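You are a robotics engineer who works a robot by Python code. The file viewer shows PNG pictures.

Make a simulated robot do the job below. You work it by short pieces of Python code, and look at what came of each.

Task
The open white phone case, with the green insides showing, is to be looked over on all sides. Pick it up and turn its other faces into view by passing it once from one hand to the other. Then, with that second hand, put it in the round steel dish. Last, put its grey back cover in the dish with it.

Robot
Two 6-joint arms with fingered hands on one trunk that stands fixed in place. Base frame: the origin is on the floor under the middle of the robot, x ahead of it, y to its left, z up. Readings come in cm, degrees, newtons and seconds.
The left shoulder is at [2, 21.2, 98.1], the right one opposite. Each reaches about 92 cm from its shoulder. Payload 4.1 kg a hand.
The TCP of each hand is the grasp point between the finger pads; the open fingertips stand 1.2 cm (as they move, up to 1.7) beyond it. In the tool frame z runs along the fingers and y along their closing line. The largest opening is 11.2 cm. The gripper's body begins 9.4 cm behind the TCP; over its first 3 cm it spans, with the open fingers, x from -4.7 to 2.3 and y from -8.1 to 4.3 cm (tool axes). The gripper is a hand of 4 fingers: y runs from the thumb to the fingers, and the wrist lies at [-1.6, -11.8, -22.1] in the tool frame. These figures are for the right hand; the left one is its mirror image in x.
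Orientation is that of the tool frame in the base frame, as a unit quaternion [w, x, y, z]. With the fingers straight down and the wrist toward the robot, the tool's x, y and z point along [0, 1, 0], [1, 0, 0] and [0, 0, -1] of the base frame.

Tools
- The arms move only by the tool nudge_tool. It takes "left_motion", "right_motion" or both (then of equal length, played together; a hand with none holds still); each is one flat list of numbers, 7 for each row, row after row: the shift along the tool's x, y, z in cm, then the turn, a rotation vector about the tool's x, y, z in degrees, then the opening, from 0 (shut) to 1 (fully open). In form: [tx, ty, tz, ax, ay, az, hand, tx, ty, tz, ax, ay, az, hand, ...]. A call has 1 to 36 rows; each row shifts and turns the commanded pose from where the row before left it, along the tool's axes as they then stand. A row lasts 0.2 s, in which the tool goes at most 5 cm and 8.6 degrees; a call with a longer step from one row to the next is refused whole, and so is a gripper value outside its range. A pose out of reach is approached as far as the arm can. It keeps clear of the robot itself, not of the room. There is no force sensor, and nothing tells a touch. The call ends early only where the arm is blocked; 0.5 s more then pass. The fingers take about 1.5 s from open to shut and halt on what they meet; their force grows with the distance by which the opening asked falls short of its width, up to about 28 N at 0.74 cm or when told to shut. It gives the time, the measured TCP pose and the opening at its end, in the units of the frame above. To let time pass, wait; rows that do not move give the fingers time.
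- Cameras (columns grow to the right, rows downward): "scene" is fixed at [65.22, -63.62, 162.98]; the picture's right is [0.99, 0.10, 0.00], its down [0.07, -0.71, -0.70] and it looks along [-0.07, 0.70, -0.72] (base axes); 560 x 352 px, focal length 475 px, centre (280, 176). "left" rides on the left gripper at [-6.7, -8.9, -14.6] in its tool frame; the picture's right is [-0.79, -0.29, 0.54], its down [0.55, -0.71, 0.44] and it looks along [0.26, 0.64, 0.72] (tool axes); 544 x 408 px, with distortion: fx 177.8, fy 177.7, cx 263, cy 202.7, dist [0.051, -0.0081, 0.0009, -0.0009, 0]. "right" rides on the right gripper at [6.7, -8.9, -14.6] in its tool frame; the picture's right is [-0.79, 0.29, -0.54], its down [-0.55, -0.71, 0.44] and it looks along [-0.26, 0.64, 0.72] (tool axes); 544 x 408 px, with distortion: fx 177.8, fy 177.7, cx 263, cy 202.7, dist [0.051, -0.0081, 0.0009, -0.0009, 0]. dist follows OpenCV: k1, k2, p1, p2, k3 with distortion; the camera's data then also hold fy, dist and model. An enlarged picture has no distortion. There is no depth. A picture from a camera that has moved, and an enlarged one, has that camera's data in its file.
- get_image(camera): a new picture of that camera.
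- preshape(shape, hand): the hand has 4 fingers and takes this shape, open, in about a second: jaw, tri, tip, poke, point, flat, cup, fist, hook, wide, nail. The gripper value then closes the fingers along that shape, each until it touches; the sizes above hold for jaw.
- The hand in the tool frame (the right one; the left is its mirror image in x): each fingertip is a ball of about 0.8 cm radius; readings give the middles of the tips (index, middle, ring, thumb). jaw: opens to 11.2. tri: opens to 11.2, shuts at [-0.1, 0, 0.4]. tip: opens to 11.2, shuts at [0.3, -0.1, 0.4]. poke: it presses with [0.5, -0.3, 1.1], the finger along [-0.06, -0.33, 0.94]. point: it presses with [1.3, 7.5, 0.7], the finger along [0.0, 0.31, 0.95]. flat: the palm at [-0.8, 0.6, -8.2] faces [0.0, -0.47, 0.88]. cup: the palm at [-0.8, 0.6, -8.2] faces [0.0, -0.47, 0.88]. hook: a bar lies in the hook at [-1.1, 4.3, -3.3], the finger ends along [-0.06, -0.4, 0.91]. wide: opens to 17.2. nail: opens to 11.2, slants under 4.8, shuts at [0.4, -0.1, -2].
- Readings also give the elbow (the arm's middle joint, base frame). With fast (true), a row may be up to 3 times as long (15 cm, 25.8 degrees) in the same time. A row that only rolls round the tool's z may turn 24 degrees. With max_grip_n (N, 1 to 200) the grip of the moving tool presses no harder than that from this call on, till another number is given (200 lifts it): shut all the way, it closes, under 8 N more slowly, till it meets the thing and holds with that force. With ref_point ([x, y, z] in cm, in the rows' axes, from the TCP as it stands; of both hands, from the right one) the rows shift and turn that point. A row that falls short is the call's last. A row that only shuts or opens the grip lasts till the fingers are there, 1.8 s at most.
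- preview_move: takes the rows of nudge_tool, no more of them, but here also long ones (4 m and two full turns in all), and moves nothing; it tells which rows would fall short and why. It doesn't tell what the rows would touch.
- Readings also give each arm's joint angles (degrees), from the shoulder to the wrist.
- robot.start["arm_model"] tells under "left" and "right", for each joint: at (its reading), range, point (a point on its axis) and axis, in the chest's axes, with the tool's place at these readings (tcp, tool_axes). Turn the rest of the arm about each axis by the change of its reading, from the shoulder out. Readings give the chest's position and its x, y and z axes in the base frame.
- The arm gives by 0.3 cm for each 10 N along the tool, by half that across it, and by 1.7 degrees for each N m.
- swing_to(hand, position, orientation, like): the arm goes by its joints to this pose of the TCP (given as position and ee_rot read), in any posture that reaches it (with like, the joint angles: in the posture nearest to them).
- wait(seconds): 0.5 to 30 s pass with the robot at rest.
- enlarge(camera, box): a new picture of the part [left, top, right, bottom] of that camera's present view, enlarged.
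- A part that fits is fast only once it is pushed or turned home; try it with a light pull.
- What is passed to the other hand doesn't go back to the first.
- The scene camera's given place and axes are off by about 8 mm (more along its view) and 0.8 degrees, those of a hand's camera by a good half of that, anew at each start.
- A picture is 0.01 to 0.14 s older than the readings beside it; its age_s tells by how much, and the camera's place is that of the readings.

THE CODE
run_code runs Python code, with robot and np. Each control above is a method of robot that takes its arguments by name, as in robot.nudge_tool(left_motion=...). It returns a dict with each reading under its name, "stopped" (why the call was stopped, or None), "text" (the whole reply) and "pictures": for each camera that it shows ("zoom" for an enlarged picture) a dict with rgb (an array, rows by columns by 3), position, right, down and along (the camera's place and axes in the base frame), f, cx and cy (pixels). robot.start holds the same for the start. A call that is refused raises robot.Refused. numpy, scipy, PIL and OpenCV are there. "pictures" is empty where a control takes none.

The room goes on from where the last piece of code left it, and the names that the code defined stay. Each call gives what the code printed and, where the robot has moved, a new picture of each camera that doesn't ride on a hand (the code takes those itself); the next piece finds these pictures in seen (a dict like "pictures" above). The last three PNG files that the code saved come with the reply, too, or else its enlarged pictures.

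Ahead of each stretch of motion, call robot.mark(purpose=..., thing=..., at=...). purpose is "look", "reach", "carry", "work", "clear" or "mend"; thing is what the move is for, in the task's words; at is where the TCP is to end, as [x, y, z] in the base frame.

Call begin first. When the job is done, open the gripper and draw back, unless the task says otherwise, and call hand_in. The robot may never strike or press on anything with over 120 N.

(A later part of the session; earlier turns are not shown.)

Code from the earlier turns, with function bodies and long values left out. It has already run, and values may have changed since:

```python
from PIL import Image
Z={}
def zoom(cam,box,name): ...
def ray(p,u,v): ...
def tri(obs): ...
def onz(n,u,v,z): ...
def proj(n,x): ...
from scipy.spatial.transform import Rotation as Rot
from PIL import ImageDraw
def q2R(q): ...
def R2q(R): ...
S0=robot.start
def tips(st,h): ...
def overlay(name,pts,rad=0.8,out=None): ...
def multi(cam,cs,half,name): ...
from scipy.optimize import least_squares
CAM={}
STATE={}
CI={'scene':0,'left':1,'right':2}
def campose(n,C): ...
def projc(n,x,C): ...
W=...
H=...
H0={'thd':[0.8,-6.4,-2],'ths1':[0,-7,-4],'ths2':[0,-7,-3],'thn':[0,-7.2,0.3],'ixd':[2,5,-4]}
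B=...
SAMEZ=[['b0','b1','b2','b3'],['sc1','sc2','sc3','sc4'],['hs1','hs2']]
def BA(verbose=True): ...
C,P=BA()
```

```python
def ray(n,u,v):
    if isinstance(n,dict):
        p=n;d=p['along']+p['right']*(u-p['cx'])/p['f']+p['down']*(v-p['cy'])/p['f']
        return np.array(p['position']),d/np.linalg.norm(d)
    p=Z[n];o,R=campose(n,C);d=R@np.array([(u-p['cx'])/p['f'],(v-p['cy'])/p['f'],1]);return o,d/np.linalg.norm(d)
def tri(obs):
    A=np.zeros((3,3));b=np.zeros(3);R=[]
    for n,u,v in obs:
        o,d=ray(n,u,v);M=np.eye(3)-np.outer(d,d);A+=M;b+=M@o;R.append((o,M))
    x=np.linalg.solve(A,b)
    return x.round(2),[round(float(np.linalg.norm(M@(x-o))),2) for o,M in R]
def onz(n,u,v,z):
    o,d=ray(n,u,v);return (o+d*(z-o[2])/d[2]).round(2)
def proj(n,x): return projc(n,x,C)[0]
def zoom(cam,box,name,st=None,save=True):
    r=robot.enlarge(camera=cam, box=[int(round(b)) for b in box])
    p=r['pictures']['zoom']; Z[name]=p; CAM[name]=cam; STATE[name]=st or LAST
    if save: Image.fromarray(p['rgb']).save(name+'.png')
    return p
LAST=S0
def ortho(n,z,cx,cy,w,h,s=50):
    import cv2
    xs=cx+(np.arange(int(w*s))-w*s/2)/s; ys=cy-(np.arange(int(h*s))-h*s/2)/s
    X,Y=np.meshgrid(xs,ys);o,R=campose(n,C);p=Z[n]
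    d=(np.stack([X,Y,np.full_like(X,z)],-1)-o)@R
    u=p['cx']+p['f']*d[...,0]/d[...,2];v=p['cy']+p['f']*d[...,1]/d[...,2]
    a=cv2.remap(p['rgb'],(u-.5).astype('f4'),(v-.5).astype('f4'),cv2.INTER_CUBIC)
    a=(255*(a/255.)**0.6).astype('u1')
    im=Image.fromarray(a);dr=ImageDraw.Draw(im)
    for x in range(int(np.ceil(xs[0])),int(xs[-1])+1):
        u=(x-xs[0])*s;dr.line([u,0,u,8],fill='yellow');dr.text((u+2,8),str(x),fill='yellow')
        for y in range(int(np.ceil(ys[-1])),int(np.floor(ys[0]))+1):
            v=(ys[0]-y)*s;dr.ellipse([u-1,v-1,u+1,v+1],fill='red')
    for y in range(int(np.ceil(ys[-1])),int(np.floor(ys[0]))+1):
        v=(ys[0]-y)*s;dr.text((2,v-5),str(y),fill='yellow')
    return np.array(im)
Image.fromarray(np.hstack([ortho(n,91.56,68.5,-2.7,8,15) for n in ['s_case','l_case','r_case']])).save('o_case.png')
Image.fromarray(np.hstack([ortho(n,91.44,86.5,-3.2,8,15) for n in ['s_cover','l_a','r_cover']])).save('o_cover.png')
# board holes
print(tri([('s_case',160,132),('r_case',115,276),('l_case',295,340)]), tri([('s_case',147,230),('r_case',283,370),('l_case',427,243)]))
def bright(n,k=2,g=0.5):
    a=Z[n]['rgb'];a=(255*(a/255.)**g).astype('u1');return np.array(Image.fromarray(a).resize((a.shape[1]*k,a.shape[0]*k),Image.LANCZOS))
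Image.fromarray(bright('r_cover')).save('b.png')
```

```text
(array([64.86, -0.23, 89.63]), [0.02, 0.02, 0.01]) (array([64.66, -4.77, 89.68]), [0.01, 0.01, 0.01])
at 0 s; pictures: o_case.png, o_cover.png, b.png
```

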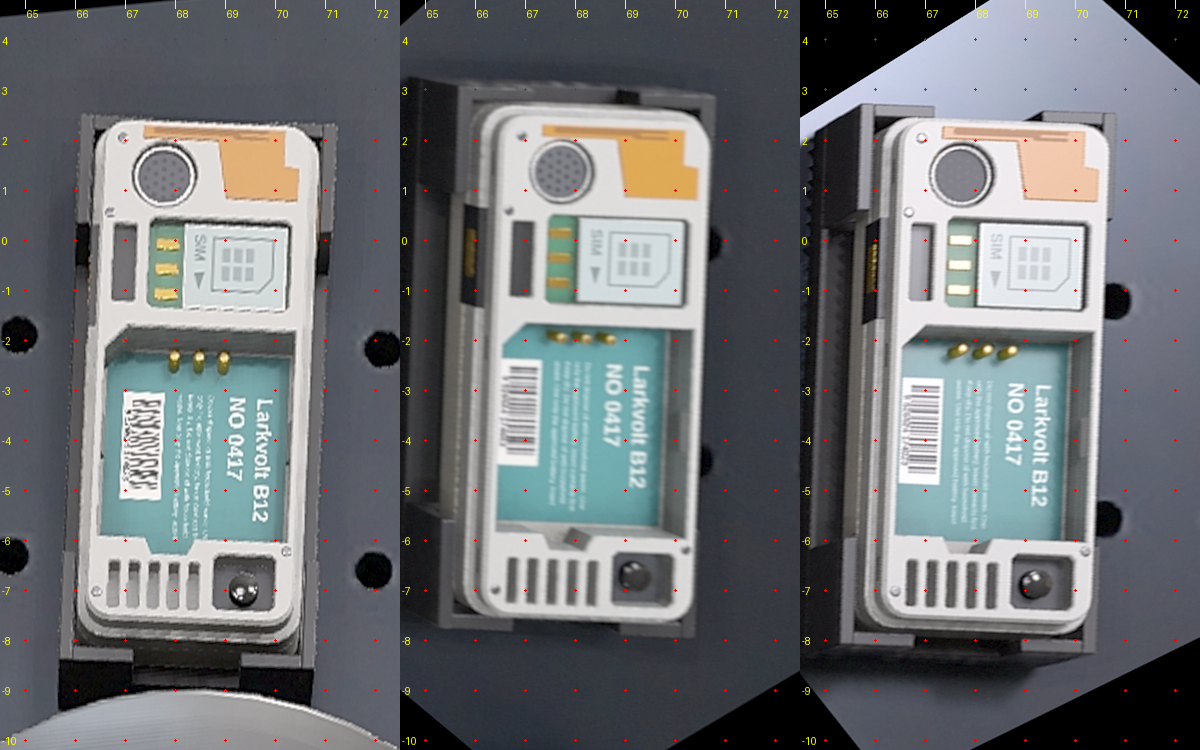

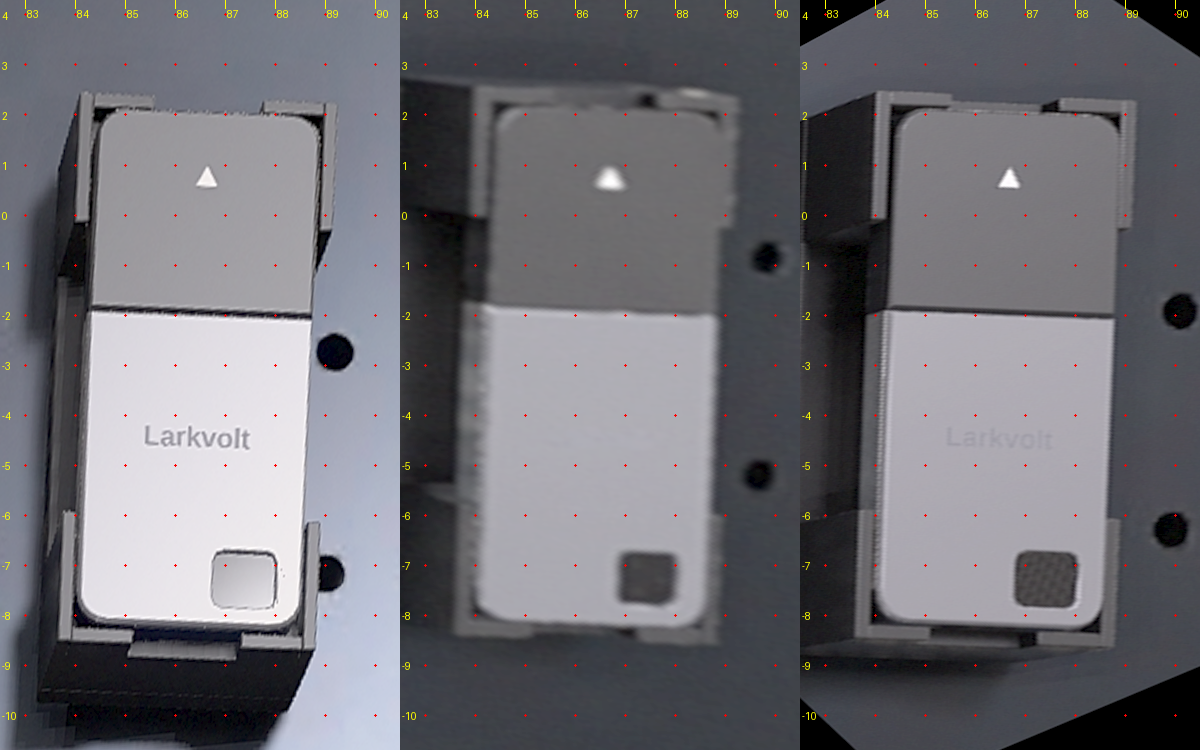

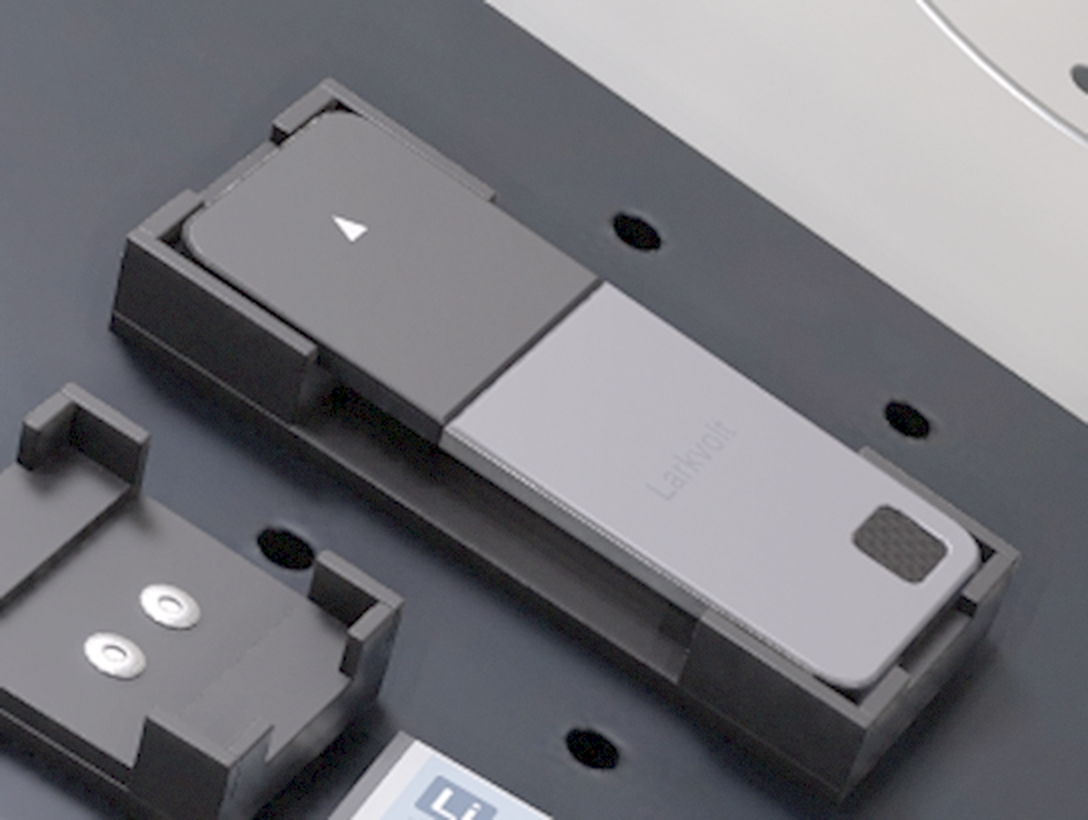

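```python
rim={'s_dish':[(280,31),(115,165),(442,180),(280,309),(160,73),(400,85),(160,260),(395,275)],
     'r_dish':[(122,170),(220,79),(410,235),(300,327),(150,108),(330,115),(200,297),(385,296)],
     'l_a':[(403,65),(500,130),(420,105),(415,20)]}
def rres(x):
    return [np.hypot(*(onz_(n,u,v,x[2])[:2]-x[:2]))-x[3] for n in rim for u,v in rim[n]]
def onz_(n,u,v,z):
    o,d=ray(n,u,v);return o+d*(z-o[2])/d[2]
s=least_squares(rres,[70,-17,94,8]);print('dish',s.x.round(2),np.round(s.fun,2))
AM=S0['arm_model'];CH=np.array(S0['chest position'])
def fk(h,q,full=False):
    m=AM[h];R=np.eye(3);t=np.zeros(3);pts=[]
    for i in range(7):
        p=np.array(m['point'][i]);a=np.array(m['axis'][i]);pts.append(R@p+t+CH)
        if np.linalg.norm(a)<.1: continue
        Ri=Rot.from_rotvec(a/np.linalg.norm(a)*np.radians(q[i]-m['at'][i])).as_matrix()
        t=t+R@(p-Ri@p);R=R@Ri
    pos=R@np.array(m['tcp'])+t+CH+OFF[h];Rt=R@np.array(m['tool_axes']).T
    return (pos,Rt,pts) if full else (pos,Rt)
OFF={'left':np.zeros(3),'right':np.zeros(3)}
for h in OFF:
    p,R=fk(h,S0[h+'_joint angles']);print(p,S0[h+'_position'])
IDX=[0,1,3,4,5,6]
def ik(h,pos,R,q0):
    rg=np.array(AM[h]['range'])[IDX]
    def f(x):
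        q=np.zeros(7);q[IDX]=x;p,Rt=fk(h,q)
        return np.concatenate([p-pos,np.degrees(Rot.from_matrix(R.T@Rt).as_rotvec())*0.3])
    s=least_squares(f,np.clip(np.array(q0)[IDX],rg[:,0]+.01,rg[:,1]-.01),bounds=(rg[:,0],rg[:,1]))
    q=np.zeros(7);q[IDX]=s.x;return q,np.linalg.norm(s.fun)
RD=np.array([[0,1,0],[1,0,0],[0,0,-1.]]).T
def Rz(a): return Rot.from_euler('z',a,degrees=True).as_matrix()
def Ry(a): return Rot.from_euler('y',a,degrees=True).as_matrix()
def Rx(a): return Rot.from_euler('x',a,degrees=True).as_matrix()
def pose(yaw=0,pitch=0,roll=0): # pitch>0: fingers point forward ; roll>0: fingers point to +y
    return Rz(yaw)@Ry(-pitch)@Rx(roll)@RD
for pit in [0,5,10,15]:
    q,e=ik('left',np.array([68.45,-2.6,91.2]),pose(-2.3,pit),S0['left_joint angles']);print('case',pit,q.round(),round(e,2))
for h in ['right','left']:
  for roll in [0,15,30,45]:
    for pit in range(10,60,2):
        q,e=ik(h,np.array([86.5,-3,91.3]),pose(-2,pit,roll*(1 if h=='right' else -1)),S0[h+'_joint angles'])
        if e<0.05: print('cover',h,roll,pit,q.round(),round(e,2));break
```

```text
dish [ 68.25 -18.18  93.72   7.43] [ 0.1   0.03  0.01 -0.05 -0.17  0.04  0.03 -0.02  0.    0.1   0.08  0.02
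 -0.02 -0.24  0.09  0.02  0.04 -0.16  0.06  0.05]
[ 43.8143395   15.08678472 116.32591773] [43.89, 15.06, 116.54]
[ 39.49565423 -24.1877485  123.62591188] [39.59, -24.2, 123.55]
case 0 [-28.  56.   0.  73. -57.  37.  62.] 0.0
case 5 [-27.  53.   0.  82. -74.  32.  79.] 0.0
case 10 [-25.  52.   0.  89. -94.  30.  97.] 0.0
case 15 [ -24.   51.    0.   94. -111.   31.  113.] 0.0
cover right 0 26 [-17.  79.   0.  34. -81.  26.  71.] 0.0
cover right 15 24 [-14.  75.   0.  38. -61.  14.  60.] 0.0
cover right 30 24 [  -3.   76.    0.   37. -126.  -12.  130.] 0.0
cover right 45 26 [  -1.   81.    0.   31. -100.  -24.  112.] 0.0
cover left 0 32 [ -19.   81.    0.   36. -102.   23.   91.] 0.0
cover left 15 28 [-17.  80.   0.  34. -69.  11.  66.] 0.0
cover left 30 30 [-11.  79.   0.  39. -74.  -8.  78.] 0.0
cover left 45 42 [ -6.  90.   0.  23. -73. -29.  80.] 0.03
at 0 s; pictures: none, as the robot has not moved
```

```python
def ikm(h,pos,R,seeds):
    best=None
    for q0 in seeds:
        q,e=ik(h,pos,R,q0)
        if best is None or e<best[1]-1e-3: best=(q,e)
        if e<0.02: break
    return best
seeds=[[-15,75,0,40,-60,14,60],[-5,75,0,40,60,-20,-60],[-5,75,0,40,-120,-15,120],[0,70,0,40,0,-30,0],[-15,70,0,40,110,30,-110]]
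tgt=np.array([86.5,-3,91.2])
import time;t=time.time()
for h,sg in [('right',1),('left',-1)]:
  for pit in [0,6,12]:
    for dy in [0,-10,-20,-30]:
        out=[]
        for roll in [15,30,45,60,75]:
            q,e=ikm(h,tgt,pose(-2+dy*sg,pit,roll*sg),seeds[:4]);out.append(round(e,1))
        print(h,'pit',pit,'skew',dy,out)
print(time.time()-t)
```

```text
right pit 0 skew 0 [np.float64(5.1), np.float64(4.6), np.float64(3.8), np.float64(3.3), np.float64(3.1)]
right pit 0 skew -10 [np.float64(4.6), np.float64(3.5), np.float64(2.6), np.float64(1.4), np.float64(0.9)]
right pit 0 skew -20 [np.float64(4.4), np.float64(2.7), np.float64(1.3), np.float64(0.0), np.float64(0.0)]
right pit 0 skew -30 [np.float64(4.6), np.float64(2.3), np.float64(0.2), np.float64(0.7), np.float64(0.0)]
right pit 6 skew 0 [np.float64(3.7), np.float64(3.4), np.float64(2.8), np.float64(2.6), np.float64(2.9)]
right pit 6 skew -10 [np.float64(3.3), np.float64(2.3), np.float64(1.4), np.float64(0.6), np.float64(0.7)]
right pit 6 skew -20 [np.float64(3.2), np.float64(1.6), np.float64(0.3), np.float64(0.0), np.float64(0.0)]
right pit 6 skew -30 [np.float64(3.5), np.float64(1.2), np.float64(0.0), np.float64(1.1), np.float64(0.0)]
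right pit 12 skew 0 [np.float64(2.4), np.float64(2.2), np.float64(1.8), np.float64(2.1), np.float64(2.8)]
right pit 12 skew -10 [np.float64(2.0), np.float64(1.2), np.float64(0.4), np.float64(0.0), np.float64(0.6)]
right pit 12 skew -20 [np.float64(2.1), np.float64(0.4), np.float64(0.0), np.float64(0.0), np.float64(0.0)]
right pit 12 skew -30 [np.float64(2.6), np.float64(0.2), np.float64(0.0), np.float64(0.3), np.float64(0.0)]
left pit 0 skew 0 [np.float64(6.0), np.float64(5.6), np.float64(4.8), np.float64(4.2), np.float64(4.1)]
left pit 0 skew -10 [np.float64(5.5), np.float64(4.5), np.float64(3.5), np.float64(2.3), np.float64(1.9)]
left pit 0 skew -20 [np.float64(5.4), np.float64(3.7), np.float64(2.3), np.float64(0.7), np.float64(0.0)]
left pit 0 skew -30 [np.float64(5.5), np.float64(3.2), np.float64(1.2), np.float64(0.0), np.float64(0.0)]
left pit 6 skew 0 [np.float64(4.7), np.float64(4.4), np.float64(3.8), np.float64(3.6), np.float64(3.9)]
left pit 6 skew -10 [np.float64(4.2), np.float64(3.3), np.float64(2.4), np.float64(1.7), np.float64(1.7)]
left pit 6 skew -20 [np.float64(4.2), np.float64(2.5), np.float64(1.4), np.float64(0.0), np.float64(0.0)]
left pit 6 skew -30 [np.float64(4.5), np.float64(2.2), np.float64(0.3), np.float64(0.8), np.float64(0.0)]
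left pit 12 skew 0 [np.float64(3.4), np.float64(3.2), np.float64(2.8), np.float64(3.1), np.float64(3.8)]
left pit 12 skew -10 [np.float64(3.0), np.float64(2.2), np.float64(1.4), np.float64(1.1), np.float64(1.7)]
left pit 12 skew -20 [np.float64(3.0), np.float64(1.4), np.float64(0.4), np.float64(0.0), np.float64(0.0)]
left pit 12 skew -30 [np.float64(3.5), np.float64(1.2), np.float64(0.0), np.float64(0.9), np.float64(0.0)]
49.169981956481934
at 0 s; pictures: none, as the robot has not moved
```

```python
from scipy.interpolate import CubicSpline, PchipInterpolator
from scipy.spatial.transform import Slerp
print('wall tops',tri([('s_case',201,43),('r_case',20,144)]),tri([('s_case',173,285),('r_case',429,375),('l_case',486,120)]), tri([('s_case',345,57),('r_case',148,46),('l_case',85,268)]))
print('gap ends',onz('r_case',107,190,91.2),onz('r_case',352,336,91.2))
Image.fromarray(bright('r_case')).save('b.png')
Image.fromarray(bright('l_case')).save('b2.png')
for hp in [(55,-2,108),(60,-2,106),(62,-4,105),(58,-2,112)]:
  for pit in [0,-15,15]:
    ql,el=ikm('left',np.array(hp,float),pose(0,pit,-90),[[-28,56,0,73,-57,37,62],[-28,30,0,100,0,37,62],[-28,30,0,100,-120,-37,62]])
    qr,er=ikm('right',np.array(hp,float)+[0,0,4],pose(0,pit,90),[[-28,56,0,73,-57,37,62],[-28,30,0,100,0,37,62],[-28,30,0,100,-120,-37,62]])
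    print(hp,pit,ql.round(),round(el,2),qr.round(),round(er,2))
```

```text
wall tops (array([66.13,  2.97, 91.05]), [0.01, 0.01]) (array([65.73, -8.04, 91.11]), [0.12, 0.08, 0.04]) (array([71.28,  2.77, 91.01]), [0.04, 0.05, 0.02])
gap ends [66.07  0.77 91.2 ] [65.67 -5.91 91.2 ]
(55, -2, 108) 0 [ -2.  33.   0. 103. 110.  50. -60.] 0.0 [ -0.  27.   0. 100. 101.  50. -48.] 0.0
(55, -2, 108) -15 [ -6.  30.   0. 100.  99.  40. -35.] 0.0 [ -4.  24.   0.  97.  87.  41. -21.] 0.0
(55, -2, 108) 15 [ -0.  37.   0. 102. 115.  62. -77.] 0.0 [  2.  31.   0. 100. 108.  60. -67.] 0.0
(60, -2, 106) 0 [ -2.  40.   0.  91. 106.  50. -54.] 0.0 [  0.  35.   0.  89.  98.  49. -43.] 0.0
(60, -2, 106) -15 [ -5.  37.   0.  89.  94.  40. -29.] 0.0 [ -3.  32.   0.  87.  84.  42. -17.] 0.0
(60, -2, 106) 15 [  0.  44.   0.  90. 111.  60. -72.] 0.0 [  2.  39.   0.  88. 105.  59. -63.] 0.0
(62, -4, 105) 0 [ -3.  45.   0.  86. 107.  48. -53.] 0.0 [  2.  38.   0.  84.  95.  51. -40.] 0.0
(62, -4, 105) -15 [ -6.  42.   0.  85.  94.  39. -28.] 0.0 [ -1.  35.   0.  82.  81.  44. -15.] 0.0
(62, -4, 105) 15 [ -2.  48.   0.  85. 112.  58. -71.] 0.0 [  5.  41.   0.  83. 102.  60. -59.] 0.0
(58, -2, 112) 0 [ -5.  33.   0.  93. 103.  46. -47.] 0.0 [ -3.  28.   0.  89.  94.  46. -34.] 0.0
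(58, -2, 112) -15 [ -8.  30.   0.  90.  88.  37. -19.] 0.0 [-7. 25.  0. 87. 77. 40. -6.] 0.0
(58, -2, 112) 15 [ -3.  36.   0.  93. 111.  56. -67.] 0.0 [ -0.  31.   0.  90. 104.  55. -57.] 0.0
at 0 s; pictures: b.png, b2.png
```

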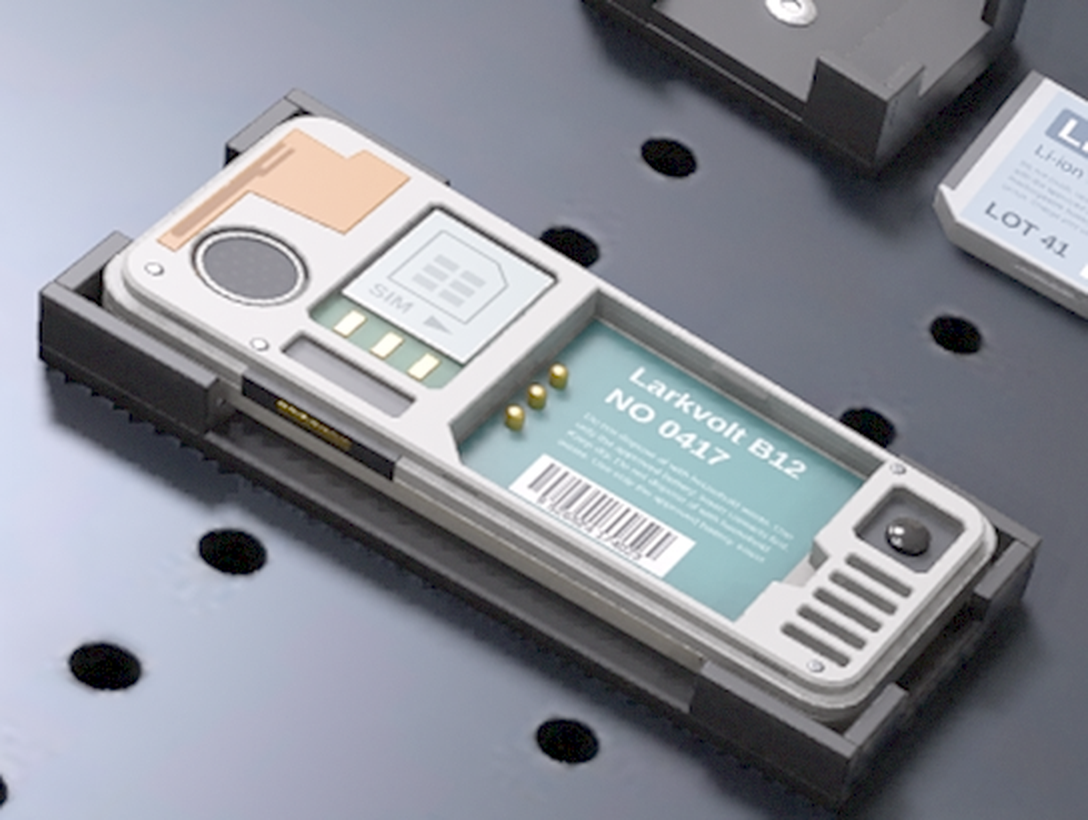

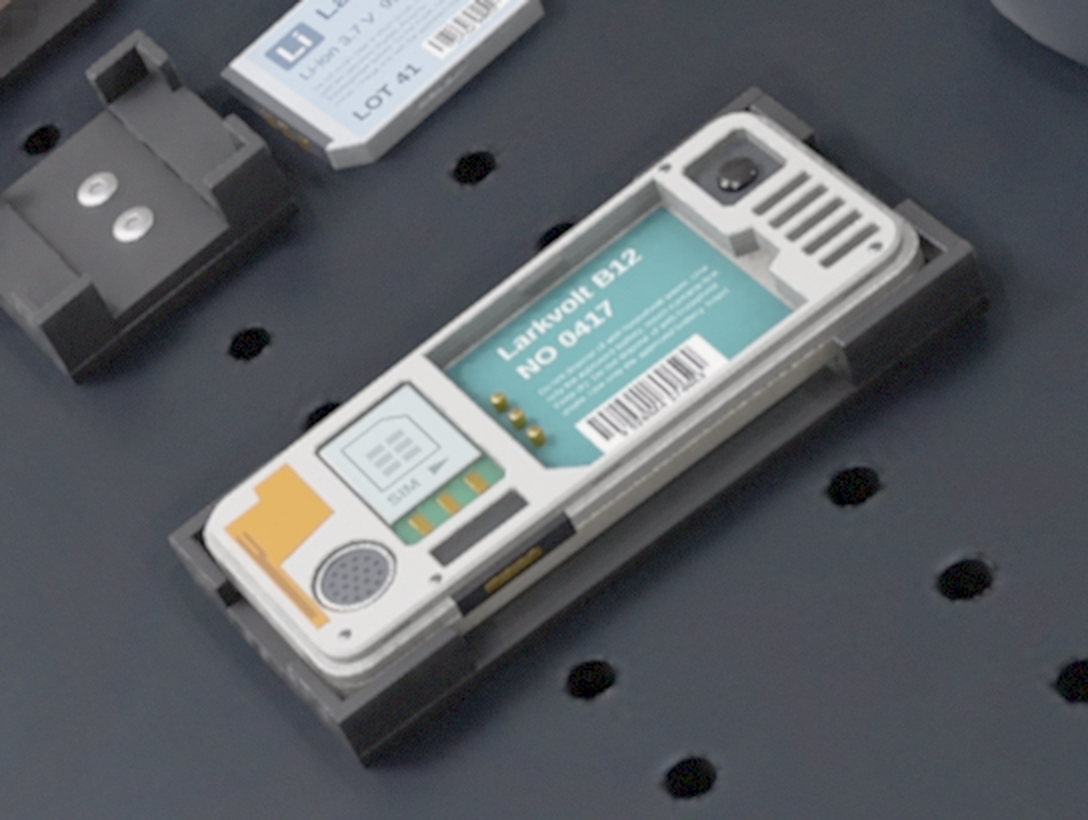

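```python
def trace(h,poses,q0,show=1):
    q=np.array(q0,float);out=[]
    for i,(p,R) in enumerate(poses):
        qn,e=ik(h,p,R,q);out.append((qn,e,np.abs(qn-q).max()));q=qn
        if show and (i%show==0 or i==len(poses)-1): print(i,np.round(p,1),qn.round().astype(int),round(e,2),round(out[-1][2]))
    return q
def lin(a,b,n):
    s=Slerp([0,1],Rot.from_matrix([a[1],b[1]]));return [(np.array(a[0])*(1-t)+np.array(b[0])*t,s(t).as_matrix()) for t in np.linspace(0,1,n+1)[1:]]
pickL=(np.array([68.5,-1.6,91.3]),pose(-2.1))
for pit in [0,-15]:
    print('left',pit);trace('left',lin((pickL[0]+[0,0,4],pickL[1]),(np.array([61,-2,106.]),pose(0,pit,-90)),12),[-28,56,0,73,-57,37,62])
    print('right');q=trace('right',lin((np.array(S0['right_position']),q2R(S0['right_ee_rot'])),(np.array([61,-8,110.]),pose(0,pit,90)),12),S0['right_joint angles'])
    print('right2');q=trace('right',lin((np.array([61,-4,110.]),pose(0,pit,90)),(np.array([68,-15,99.]),pose(0,0,0)),12),q)
```

```text
left 0
0 [67.9 -1.6 96.2] [-28  50   0  72 -45  36  54] 0.0 12
1 [67.2 -1.7 97.1] [-26  47   0  76 -39  30  52] 0.0 6
2 [66.6 -1.7 98. ] [-25  45   0  78 -29  25  48] 0.0 9
3 [66.  -1.7 98.9] [-23  43   0  79 -16  21  38] 0.0 14
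4 [65.4 -1.8 99.8] [-22  41   0  79   3  20  24] 0.0 18
5 [ 64.8  -1.8 100.6] [-19  40   0  78  23  20   8] 0.0 20
6 [ 64.1  -1.8 101.5] [-16  39   0  78  42  23  -8] 0.0 19
7 [ 63.5  -1.9 102.4] [-12  39   0  78  60  26 -22] 0.0 17
8 [ 62.9  -1.9 103.3] [ -9  39   0  80  75  31 -33] 0.0 15
9 [ 62.2  -1.9 104.2] [ -6  40   0  83  87  36 -41] 0.0 12
10 [ 61.6  -2.  105.1] [ -4  40   0  86  97  42 -48] 0.0 10
11 [ 61.  -2. 106.] [ -2  42   0  89 105  49 -52] 0.0 8
right
0 [ 41.4 -22.8 122.4] [-32  -4   0  93 -34  68  40] 0.0 7
1 [ 43.2 -21.5 121.3] [-28  -3   0  92 -27  62  38] 0.0 7
2 [ 44.9 -20.2 120.2] [-24  -1   0  93 -18  55  35] 0.0 8
3 [ 46.7 -18.8 119. ] [-19   0   0  92  -9  49  30] 0.0 10
4 [ 48.5 -17.4 117.9] [-15   3   0  92   2  45  24] 0.0 11
5 [ 50.3 -16.1 116.8] [-11   6   0  91  15  42  15] 0.0 13
6 [ 52.1 -14.8 115.6] [-7  9  0 90 30 40  5] 0.0 14
7 [ 53.9 -13.4 114.5] [-3 13  0 89 44 41 -5] 0.0 14
8 [ 55.6 -12.  113.4] [  0  18   0  88  58  42 -15] 0.0 14
9 [ 57.4 -10.7 112.3] [  3  23   0  87  70  45 -24] 0.0 13
10 [ 59.2  -9.4 111.1] [  5  29   0  86  81  49 -31] 0.0 11
11 [ 61.  -8. 110.] [  6  35   0  84  91  54 -37] 0.0 9
right2
0 [ 61.6  -4.9 109.1] [  1  34   0  83  85  46 -35] 0.0 8
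1 [ 62.2  -5.8 108.2] [ -1  34   0  80  75  42 -29] 0.0 11
2 [ 62.8  -6.8 107.2] [ -2  33   0  78  63  39 -22] 0.0 11
3 [ 63.3  -7.7 106.3] [ -5  33   0  76  51  36 -15] 0.0 12
4 [ 63.9  -8.6 105.4] [-7 33  0 75 39 35 -7] 0.0 13
5 [ 64.5  -9.5 104.5] [-9 33  0 74 26 33  1] 0.0 13
6 [ 65.1 -10.4 103.6] [-11  34   0  75  13  32   8] 0.0 13
7 [ 65.7 -11.3 102.7] [-13  35   0  75   0  32  16] 0.0 13
8 [ 66.2 -12.2 101.8] [-14  36   0  76 -12  33  23] 0.0 13
9 [ 66.8 -13.2 100.8] [-15  37   0  77 -24  34  30] 0.0 12
10 [ 67.4 -14.1  99.9] [-16  38   0  77 -35  36  36] 0.0 11
11 [ 68. -15.  99.] [-17  40   0  78 -45  38  41] 0.0 10
left -15
0 [67.9 -1.6 96.2] [-28  51   0  70 -43  38  53] 0.0 14
1 [67.2 -1.7 97.1] [-27  49   0  72 -36  34  51] 0.0 8
2 [66.6 -1.7 98. ] [-25  46   0  74 -27  31  47] 0.0 9
3 [66.  -1.7 98.9] [-24  44   0  75 -16  28  42] 0.0 11
4 [65.4 -1.8 99.8] [-22  43   0  75  -3  26  34] 0.0 13
5 [ 64.8  -1.8 100.6] [-20  41   0  76  11  26  25] 0.0 14
6 [ 64.1  -1.8 101.5] [-18  40   0  76  26  26  16] 0.0 15
7 [ 63.5  -1.9 102.4] [-15  39   0  77  41  27   6] 0.0 15
8 [ 62.9  -1.9 103.3] [-12  39   0  78  55  29  -3] 0.0 14
9 [ 62.2  -1.9 104.2] [-10  38   0  80  69  32 -12] 0.0 14
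10 [ 61.6  -2.  105.1] [ -7  38   0  83  81  36 -20] 0.0 12
11 [ 61.  -2. 106.] [ -5  39   0  87  92  40 -27] 0.0 11
right
0 [ 41.4 -22.8 122.4] [-32  -3   0  91 -34  70  40] 0.0 7
1 [ 43.2 -21.5 121.3] [-28  -1   0  90 -27  64  40] 0.0 7
2 [ 44.9 -20.2 120.2] [-24   0   0  90 -19  60  38] 0.0 8
3 [ 46.7 -18.8 119. ] [-20   2   0  89 -11  55  35] 0.0 8
4 [ 48.5 -17.4 117.9] [-16   5   0  88  -1  51  32] 0.0 9
5 [ 50.3 -16.1 116.8] [-13   8   0  88   9  47  27] 0.0 10
6 [ 52.1 -14.8 115.6] [-10  11   0  87  20  45  22] 0.0 11
7 [ 53.9 -13.4 114.5] [-6 14  0 86 32 44 15] 0.0 12
8 [ 55.6 -12.  113.4] [-3 18  0 85 44 43  8] 0.0 12
9 [ 57.4 -10.7 112.3] [-1 22  0 84 56 44  1] 0.0 12
10 [ 59.2  -9.4 111.1] [ 1 27  0 83 67 46 -6] 0.0 12
11 [ 61.  -8. 110.] [  3  32   0  82  78  48 -12] 0.0 11
right2
0 [ 61.6  -4.9 109.1] [-2 33  0 81 70 42 -9] 0.0 8
1 [ 62.2  -5.8 108.2] [-4 33  0 78 59 40 -3] 0.0 11
2 [ 62.8  -6.8 107.2] [-5 33  0 75 48 39  2] 0.0 11
3 [ 63.3  -7.7 106.3] [-7 33  0 73 37 39  7] 0.0 11
4 [ 63.9  -8.6 105.4] [-9 34  0 72 27 38 12] 0.0 11
5 [ 64.5  -9.5 104.5] [-10  35   0  71  16  38  16] 0.0 10
6 [ 65.1 -10.4 103.6] [-12  35   0  71   6  38  20] 0.0 10
7 [ 65.7 -11.3 102.7] [-13  36   0  72  -4  38  23] 0.0 10
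8 [ 66.2 -12.2 101.8] [-15  37   0  72 -14  38  27] 0.0 10
9 [ 66.8 -13.2 100.8] [-16  38   0  74 -24  37  32] 0.0 10
10 [ 67.4 -14.1  99.9] [-17  39   0  76 -35  38  36] 0.0 11
11 [ 68. -15.  99.] [-17  40   0  78 -45  38  41] 0.0 11
at 0 s; pictures: none, as the robot has not moved
```

```python
CMD={h:(np.array(S0[h+'_position'],float),q2R(S0[h+'_ee_rot'])) for h in ['left','right']}
GR={'left':1.0,'right':1.0}
def ease(t): return t*t*(3-2*t)
def bez(ctrl,t):
    c=[np.array(x,float) for x in ctrl]
    while len(c)>1: c=[a*(1-t)+b*t for a,b in zip(c[:-1],c[1:])]
    return c[0]
def curve(h,ctrl,R1,n,rw=(0,1),start=None,e=0.6):
    "Bezier from the commanded pose through control points; turn during the part rw of the path"
    p0,R0=start or CMD[h];s=Slerp([0,1],Rot.from_matrix([R0,R1]));out=[]
    for t in np.linspace(0,1,n+1)[1:]:
        u=e*ease(t)+(1-e)*t;a=np.clip((t-rw[0])/(rw[1]-rw[0]),0,1);a=0.4*ease(a)+0.6*a
        out.append((bez([p0]+list(ctrl),u),s(float(np.clip(a,0,1))).as_matrix()))
    return out
def rows(h,poses,g=None):
    p,R=CMD[h];n=len(poses)
    if g is None: g=GR[h]
    g=np.broadcast_to(g,n);out=[]
    for (p1,R1),gi in zip(poses,g):
        out+=list(R.T@(p1-p))+list(np.degrees(Rot.from_matrix(R.T@R1).as_rotvec()))+[gi];p,R=p1,R1
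    a=np.array(out).reshape(-1,7)
    return [float(x) for x in out],np.linalg.norm(a[:,:3],axis=1).max(),np.linalg.norm(a[:,3:6],axis=1).max()
def report(r,hs=('left','right')):
    global LAST
    LAST=r;print('t',r['time_s'],'stopped',r['stopped'])
    for h in hs:
        p,R=CMD[h];Rm=q2R(r[h+'_ee_rot'])
        print(h,r[h+'_position'],'err',(np.array(r[h+'_position'])-p).round(2),np.degrees(Rot.from_matrix(Rm@R.T).as_rotvec()).round(1),'w',r[h+'_width'],r[h+'_shape'],'tips',r[h+'_fingertips'],'q',r[h+'_joint angles'])
def go(left=None,right=None,gl=None,gr=None,preview=False,**kw):
    a={}
    for h,ps,g in [('left',left,gl),('right',right,gr)]:
        if ps is not None:
            a[h+'_motion'],ms,mr=rows(h,ps,g);print(h,len(ps),'rows, max step',round(ms,2),round(mr,2))
    if preview:
        r=robot.preview_move(**a);print(r['text']);return r
    r=robot.nudge_tool(**a,**kw)
    for h,ps in [('left',left),('right',right)]:
        if ps is not None: CMD[h]=ps[-1];GR[h]=a[h+'_motion'][-1]
    report(r,[h for h in ['left','right'] if h+'_motion' in a])
    if r['stopped']: print(r['text'])
    return r
CASE=np.array([68.5,-2.63,91.05]);Rg=pose(-2.1)
graspL=CASE+Rg[:,0]*1.2+[0,0,0.3]
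print(graspL)
pre=graspL+[0,0,4.5]
path=curve('left',[pre+[-3,2,12],pre],Rg,13)
go(left=path,gl=np.linspace(1,0.64,13),preview=True)
robot.mark(purpose='reach',thing='open white phone case',at=[float(x) for x in graspL])
r=robot.preshape(shape='tri',hand='left');report(r,['left'])
r=go(left=path,gl=np.linspace(1,0.64,13))
print(r['text'])
im=robot.get_image(camera='left')['pictures']['left'];Image.fromarray(im['rgb']).save('left.png')
```

```text
[68.54397245 -1.43080593 91.35      ]
left 13 rows, max step 4.02 0.36
every row is in reach
left fingertips at the last pose, as now bent (base frame): [[74.7, -2.9, 95.2], [74.9, -0.6, 95.2], [75.0, 1.7, 95.6], [62.1, -1.2, 95.4]]
t 0.9 stopped None
left [43.89, 15.06, 116.54] err [0. 0. 0.] [0. 0. 0.] w 11.2 tri tips [[-1.11, 6.27, 0.39], [1.08, 6.4, 0.37], [2.69, -1.81, -3.56], [-0.06, -6.42, 0.12]] q [-37.2, 2.5, 0.0, 103.0, -39.3, 57.2, 41.2]
left 13 rows, max step 4.02 0.36
t 4.0 stopped None
left [68.44, -1.34, 95.59] err [-0.1   0.09 -0.26] [ 0.2  0.1 -0.5] w 6.72 tri tips [[-1.0, 4.14, 0.48], [1.1, 4.15, 0.48], [2.78, -2.22, -4.59], [0.05, -4.09, 0.31]] q [-29.3, 53.7, 0.0, 68.2, -50.0, 42.3, 53.6]
time_s: 4.0
left_position: [68.44, -1.34, 95.59]
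left_ee_rot: [-0.002, 0.723, 0.691, 0.001]
left_width: 6.72
left_shape: tri
left_fingertips: [[-1.0, 4.14, 0.48], [1.1, 4.15, 0.48], [2.78, -2.22, -4.59], [0.05, -4.09, 0.31]]
left_joint angles: [-29.3, 53.7, 0.0, 68.2, -50.0, 42.3, 53.6]
left_elbow: [29.93, 12.97, 121.32]
right_position: [39.59, -24.2, 123.55]
right_ee_rot: [0.0, 0.743, 0.669, 0.0]
right_width: 11.15
right_shape: jaw
right_fingertips: [[1.24, 6.3, 0.47], [-1.13, 6.36, 0.35], [-3.4, 6.36, -0.02], [-0.01, -6.4, 0.2]]
right_joint angles: [-36.7, -4.7, 0.0, 92.8, -40.3, 75.1, 40.7]
right_elbow: [2.36, -33.51, 133.31]
left joints allow a turn about the tool's z of: [50.0, -40.0]
chest position: [-0.06, 0.04, 98.04]
chest axes: [[1.0, 0.0, 0.0], [0.0, 1.0, 0.0], [0.0, 0.0, 1.0]]
at 4 s; pictures: scene, left.png
```

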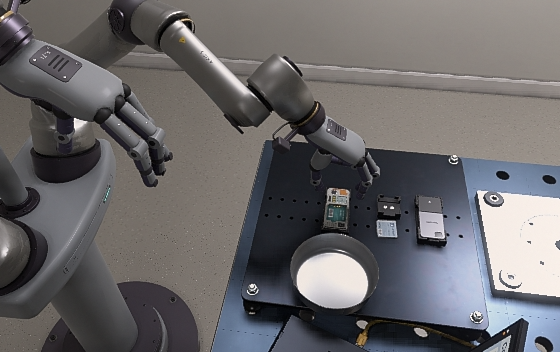

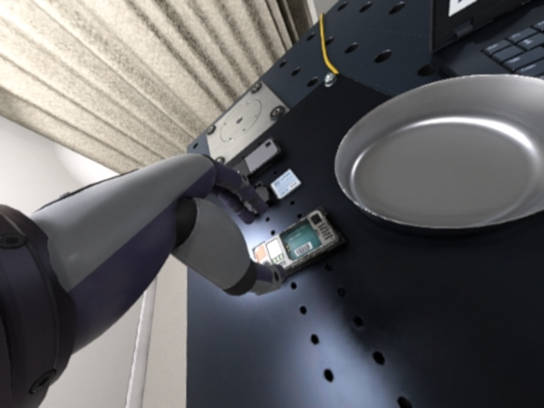

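```python
S1=LAST
zoom('left',[240,195,355,290],'l2_case')
zoom('scene',[300,160,385,240],'s2_case')
def marks(name,pts,balls=(),k=2,g=0.7,out=None):
    im=Image.fromarray(bright(name,k,g));d=ImageDraw.Draw(im)
    for x in pts:
        u,v=proj(name,x)*k;d.line([u-5,v,u+5,v],fill='red');d.line([u,v-5,u,v+5],fill='red')
    for x in balls:
        uv,w=projc(name,x,C);u,v=uv*k;r=k*Z[name]['f']*0.8/w;d.ellipse([u-r,v-r,u+r,v+r],outline='lime')
    im.save((out or name)+'.png')
pp=[P[k] for k in ['spk','sc1','sc2','sc3','sc4']]
marks('l2_case',pp,tips(S1,'left'));marks('s2_case',pp,tips(S1,'left'))
```

```text
at 4 s; pictures: l2_case.png, s2_case.png
```

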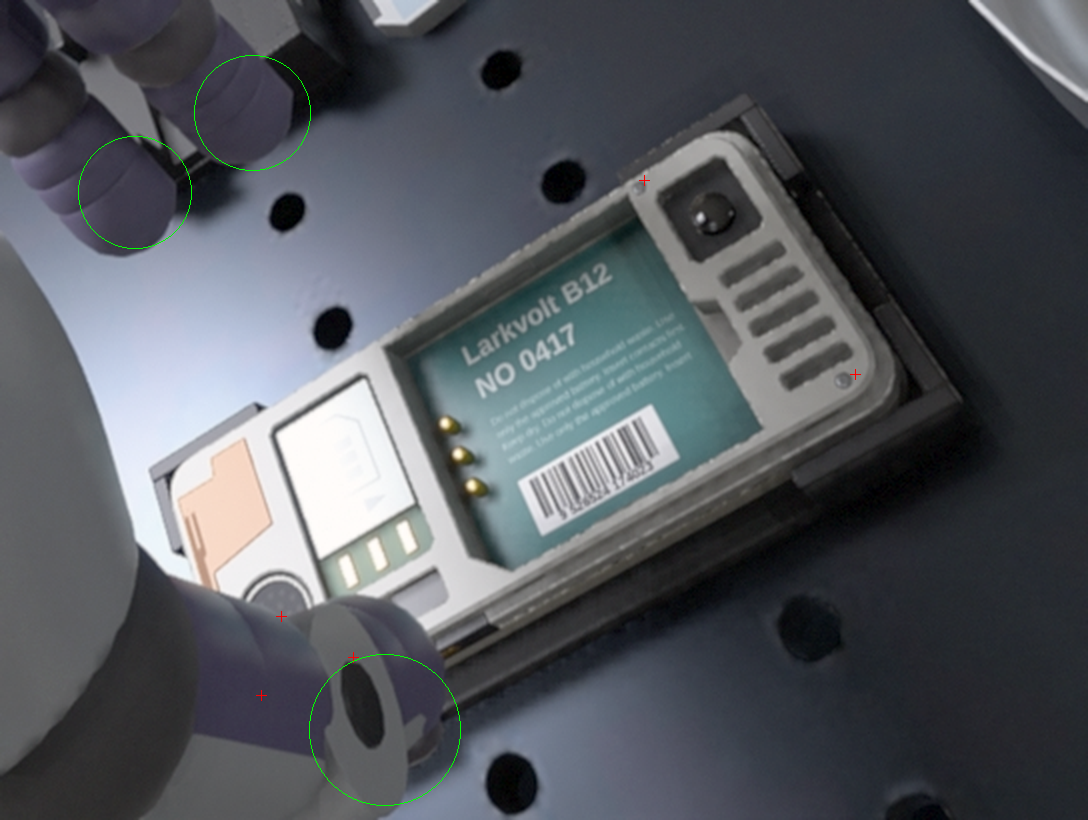

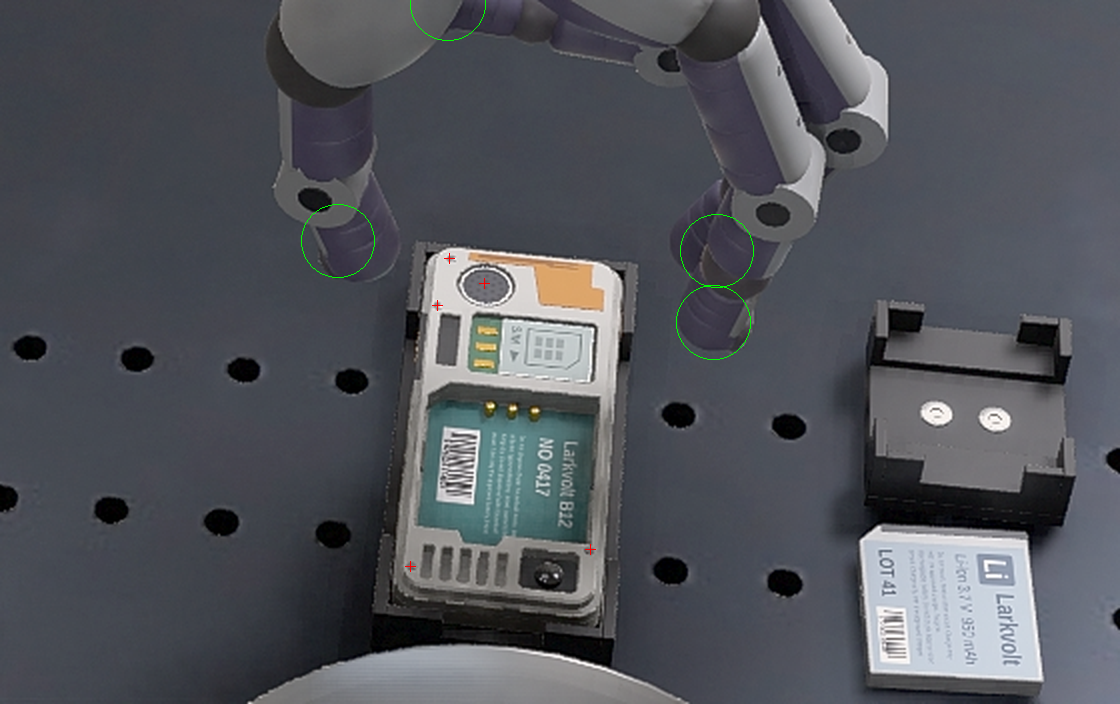

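```python
r=robot.get_image(camera='left');print(r['text']);print(r.keys())
W['sc3'].append(('l2_case',421.5,190.5));W['sc4'].append(('l2_case',319.5,93.5))
W['h1']=[('s_case',160,132),('r_case',115,276),('l_case',295,340),('l2_case',256,391.5),('s2_case',175.5,190.5)]
W['h2']=[('s_case',147,230),('r_case',283,370),('l_case',427,243),('l2_case',405,314),('s2_case',166.5,267)]
W['h3']=[('s_case',370,154),('l2_case',166.5,163.5),('s2_case',339,207.5)]
W['h4']=[('s_case',366,254),('l2_case',281.5,90.5),('s2_case',335,285.5)]
W['h5']=[('s_case',441,161),('l2_case',143.5,106),('r_case',334,79),('l_case',125,172)]
W['h6']=[('s_case',439,263),('l2_case',250.5,35),('r_case',478,167),('l_case',237,83)]
SAMEZ.append(['h1','h2','h3','h4','h5','h6'])
C,P=BA()
```

```text
taken
dict_keys(['stopped', 'text', 'taken', 'pictures'])
[[-0.53  0.09  0.4  -0.24 -0.72  0.13]
 [-0.11 -0.24 -0.62 -0.03 -0.28 -0.23]
 [ 0.07 -0.03  1.31  0.9   0.18  0.3 ]] 24.997807552612024
b0 [55.89 16.15 91.25] [0.08 0.09 0.12]
b1 [93.43 14.88 91.26] [0.14 0.11 0.13]
b2 [ 54.44 -21.29  91.25] [0.08 0.06 0.12]
b3 [ 91.96 -22.57  91.22] [0.14 0.07 0.13]
spk [67.71  1.46 91.63] [0.09 0.07 0.12]
sc1 [66.88  2.13 91.66] [0.08 0.07 0.11]
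sc2 [66.65  0.63 91.65] [0.08 0.07 0.11]
sc3 [66.36 -6.94 91.65] [0.08 0.06 0.11]
sc4 [70.2  -6.11 91.66] [0.08 0.06 0.11]
tri [86.57  0.83 91.55] [0.12 0.08 0.13]
cwin [87.36 -7.13 91.54] [0.12 0.07 0.13]
hs1 [77.98 -0.55 90.62] [0.1  0.07 0.12]
hs2 [79.29 -0.59 90.62] [0.1  0.07 0.12]
h1 [64.82 -0.17 89.76] [0.07 0.06 0.12]
h2 [64.64 -4.7  89.77] [0.07 0.06 0.12]
h3 [72.29 -0.46 89.77] [0.09 0.08 0.12]
h4 [72.12 -4.99 89.77] [0.09 0.07 0.12]
h5 [74.77 -0.55 89.77] [0.09 0.07 0.12]
h6 [74.62 -5.08 89.77] [0.09 0.06 0.12]
[[ 1.13 -5.82 -2.01]
 [ 0.12 -5.81 -4.5 ]
 [ 0.01 -6.15 -3.34]
 [-0.23 -7.31  0.65]
 [ 2.12  4.68 -3.99]]
[('b1', 'lb1', array([-0.11,  0.01])), ('sc4', 'l_case', array([0.09, 0.05])), ('ball3', 'l_th', array([-0.12, -0.07])), ('ball3', 'r_th', array([ 0.15, -0.09])), ('ball0', 'l_fi', array([-0.03,  0.11])), ('ball0', 'r_fi', array([-0.07,  0.1 ])), ('ball1', 'r_fi', array([0.06, 0.09])), ('ball2', 'r_fi', array([-0.  ,  0.11])), ('ball3', 's_lt', array([-0.13, -0.16])), ('ball2', 's_rt', array([0.02, 0.12])), ('ball1', 's_rt', array([-0.  ,  0.11]))]
at 4 s; pictures: none, as the robot has not moved
```

```python
def toward(h,target):
    "commanded position that brings the measured TCP to target"
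    return np.array(target,float)-(np.array(LAST[h+'_position'])-CMD[h][0])
tg=toward('left',[68.49,-1.37,91.45])
r=go(left=curve('left',[tg],CMD['left'][1],4),gl=[0.63,0.61,0.59,0.58])
r=go(left=[CMD['left']],gl=0.0,max_grip_n=16)
zoom('left',[225,190,365,310],'l3');marks('l3',[P[k] for k in ['spk','sc1','sc2','sc3','sc4']],tips(LAST,'left'))
zoom('scene',[300,165,385,240],'s3');marks('s3',[P[k] for k in ['spk','sc1','sc2','sc3','sc4']],tips(LAST,'left'))
```

```text
left 4 rows, max step 1.27 0.0
t 5.3 stopped None
left [68.42, -1.51, 91.49] err [-0.17 -0.05 -0.22] [ 0.3 -0.  -0.3] w 6.41 tri tips [[-0.99, 3.92, 0.53], [1.03, 3.99, 0.39], [2.79, -2.13, -4.51], [0.03, -4.0, 0.45]] q [-27.5, 55.0, 0.0, 74.1, -57.2, 36.7, 61.4]
left 1 rows, max step 0.0 0.0
t 7.0 stopped None
left [68.44, -1.52, 91.54] err [-0.15 -0.06 -0.17] [ 0.2 -0.1 -0.3] w 3.77 tri tips [[-0.83, 2.57, 0.36], [1.04, 2.61, 0.44], [2.66, -2.2, -5.07], [-0.08, -2.97, 0.37]] q [-27.5, 55.0, 0.0, 74.1, -57.1, 36.7, 61.4]
at 7 s; pictures: scene, l3.png, s3.png
```

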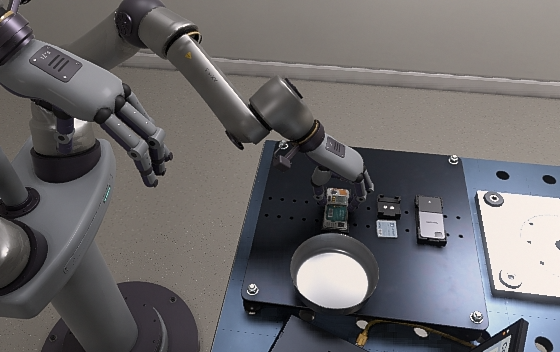

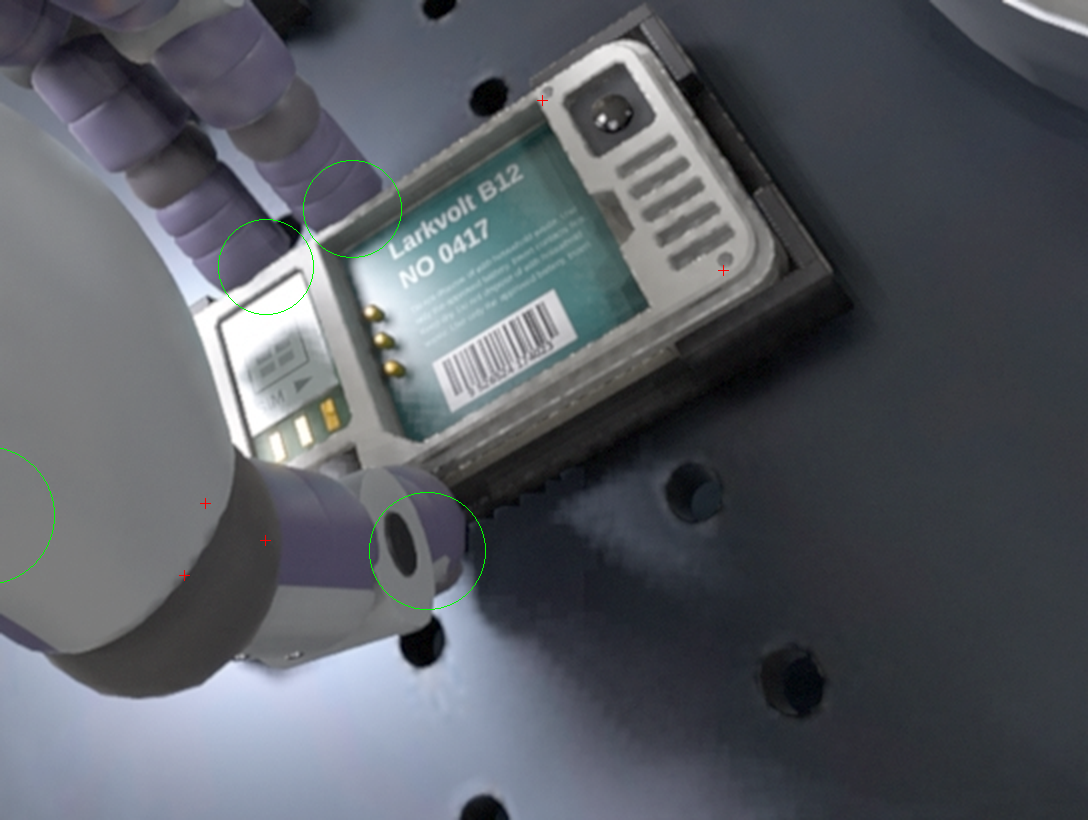

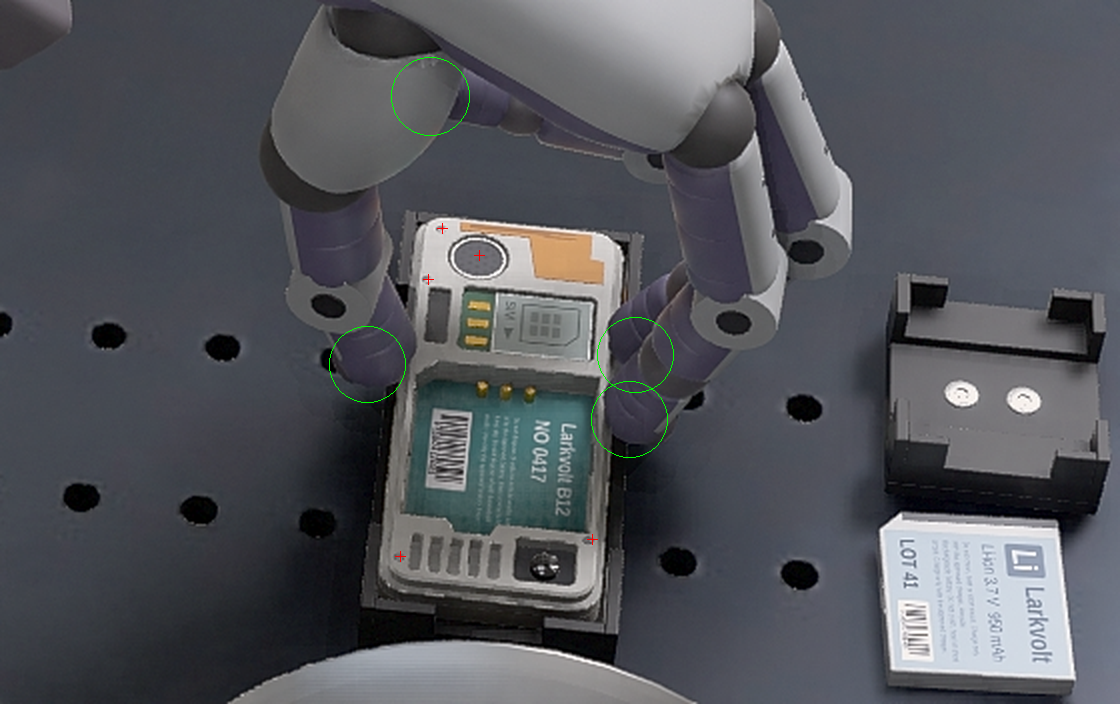

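```python
HL=np.array([61,-1,106.])
robot.mark(purpose='carry',thing='open white phone case',at=[float(x) for x in HL])
SG=LAST
r=go(left=curve('left',[CMD['left'][0]+[0,0,3.5]],CMD['left'][1],5))
def tool(st,h): return np.array(st[h+'_position']),q2R(st[h+'_ee_rot'])
pg,Rg_=tool(SG,'left');pn,Rn=tool(LAST,'left')
feat={k:Rg_.T@(P[k]-pg) for k in ['spk','sc1','sc2','sc3','sc4']}
pp=[pn+Rn@f for f in feat.values()]
zoom('left',[225,190,365,310],'l4');marks('l4',pp,tips(LAST,'left'))
zoom('scene',[300,155,385,230],'s4');marks('s4',pp,tips(LAST,'left'))
zoom('right',[120,120,190,175],'r4');marks('r4',pp,tips(LAST,'left'))
```

```text
left 5 rows, max step 0.9 0.0
t 8.5 stopped None
left [68.45, -1.64, 95.08] err [-0.14 -0.18 -0.13] [ 0.2 -0.  -0.3] w 3.54 tri tips [[-0.86, 2.52, 0.54], [1.07, 2.47, 0.41], [2.8, -2.32, -5.98], [-0.08, -2.75, 0.26]] q [-29.1, 54.0, 0.0, 68.9, -50.9, 41.4, 54.7]
at 8 s; pictures: scene, l4.png, s4.png, r4.png
```

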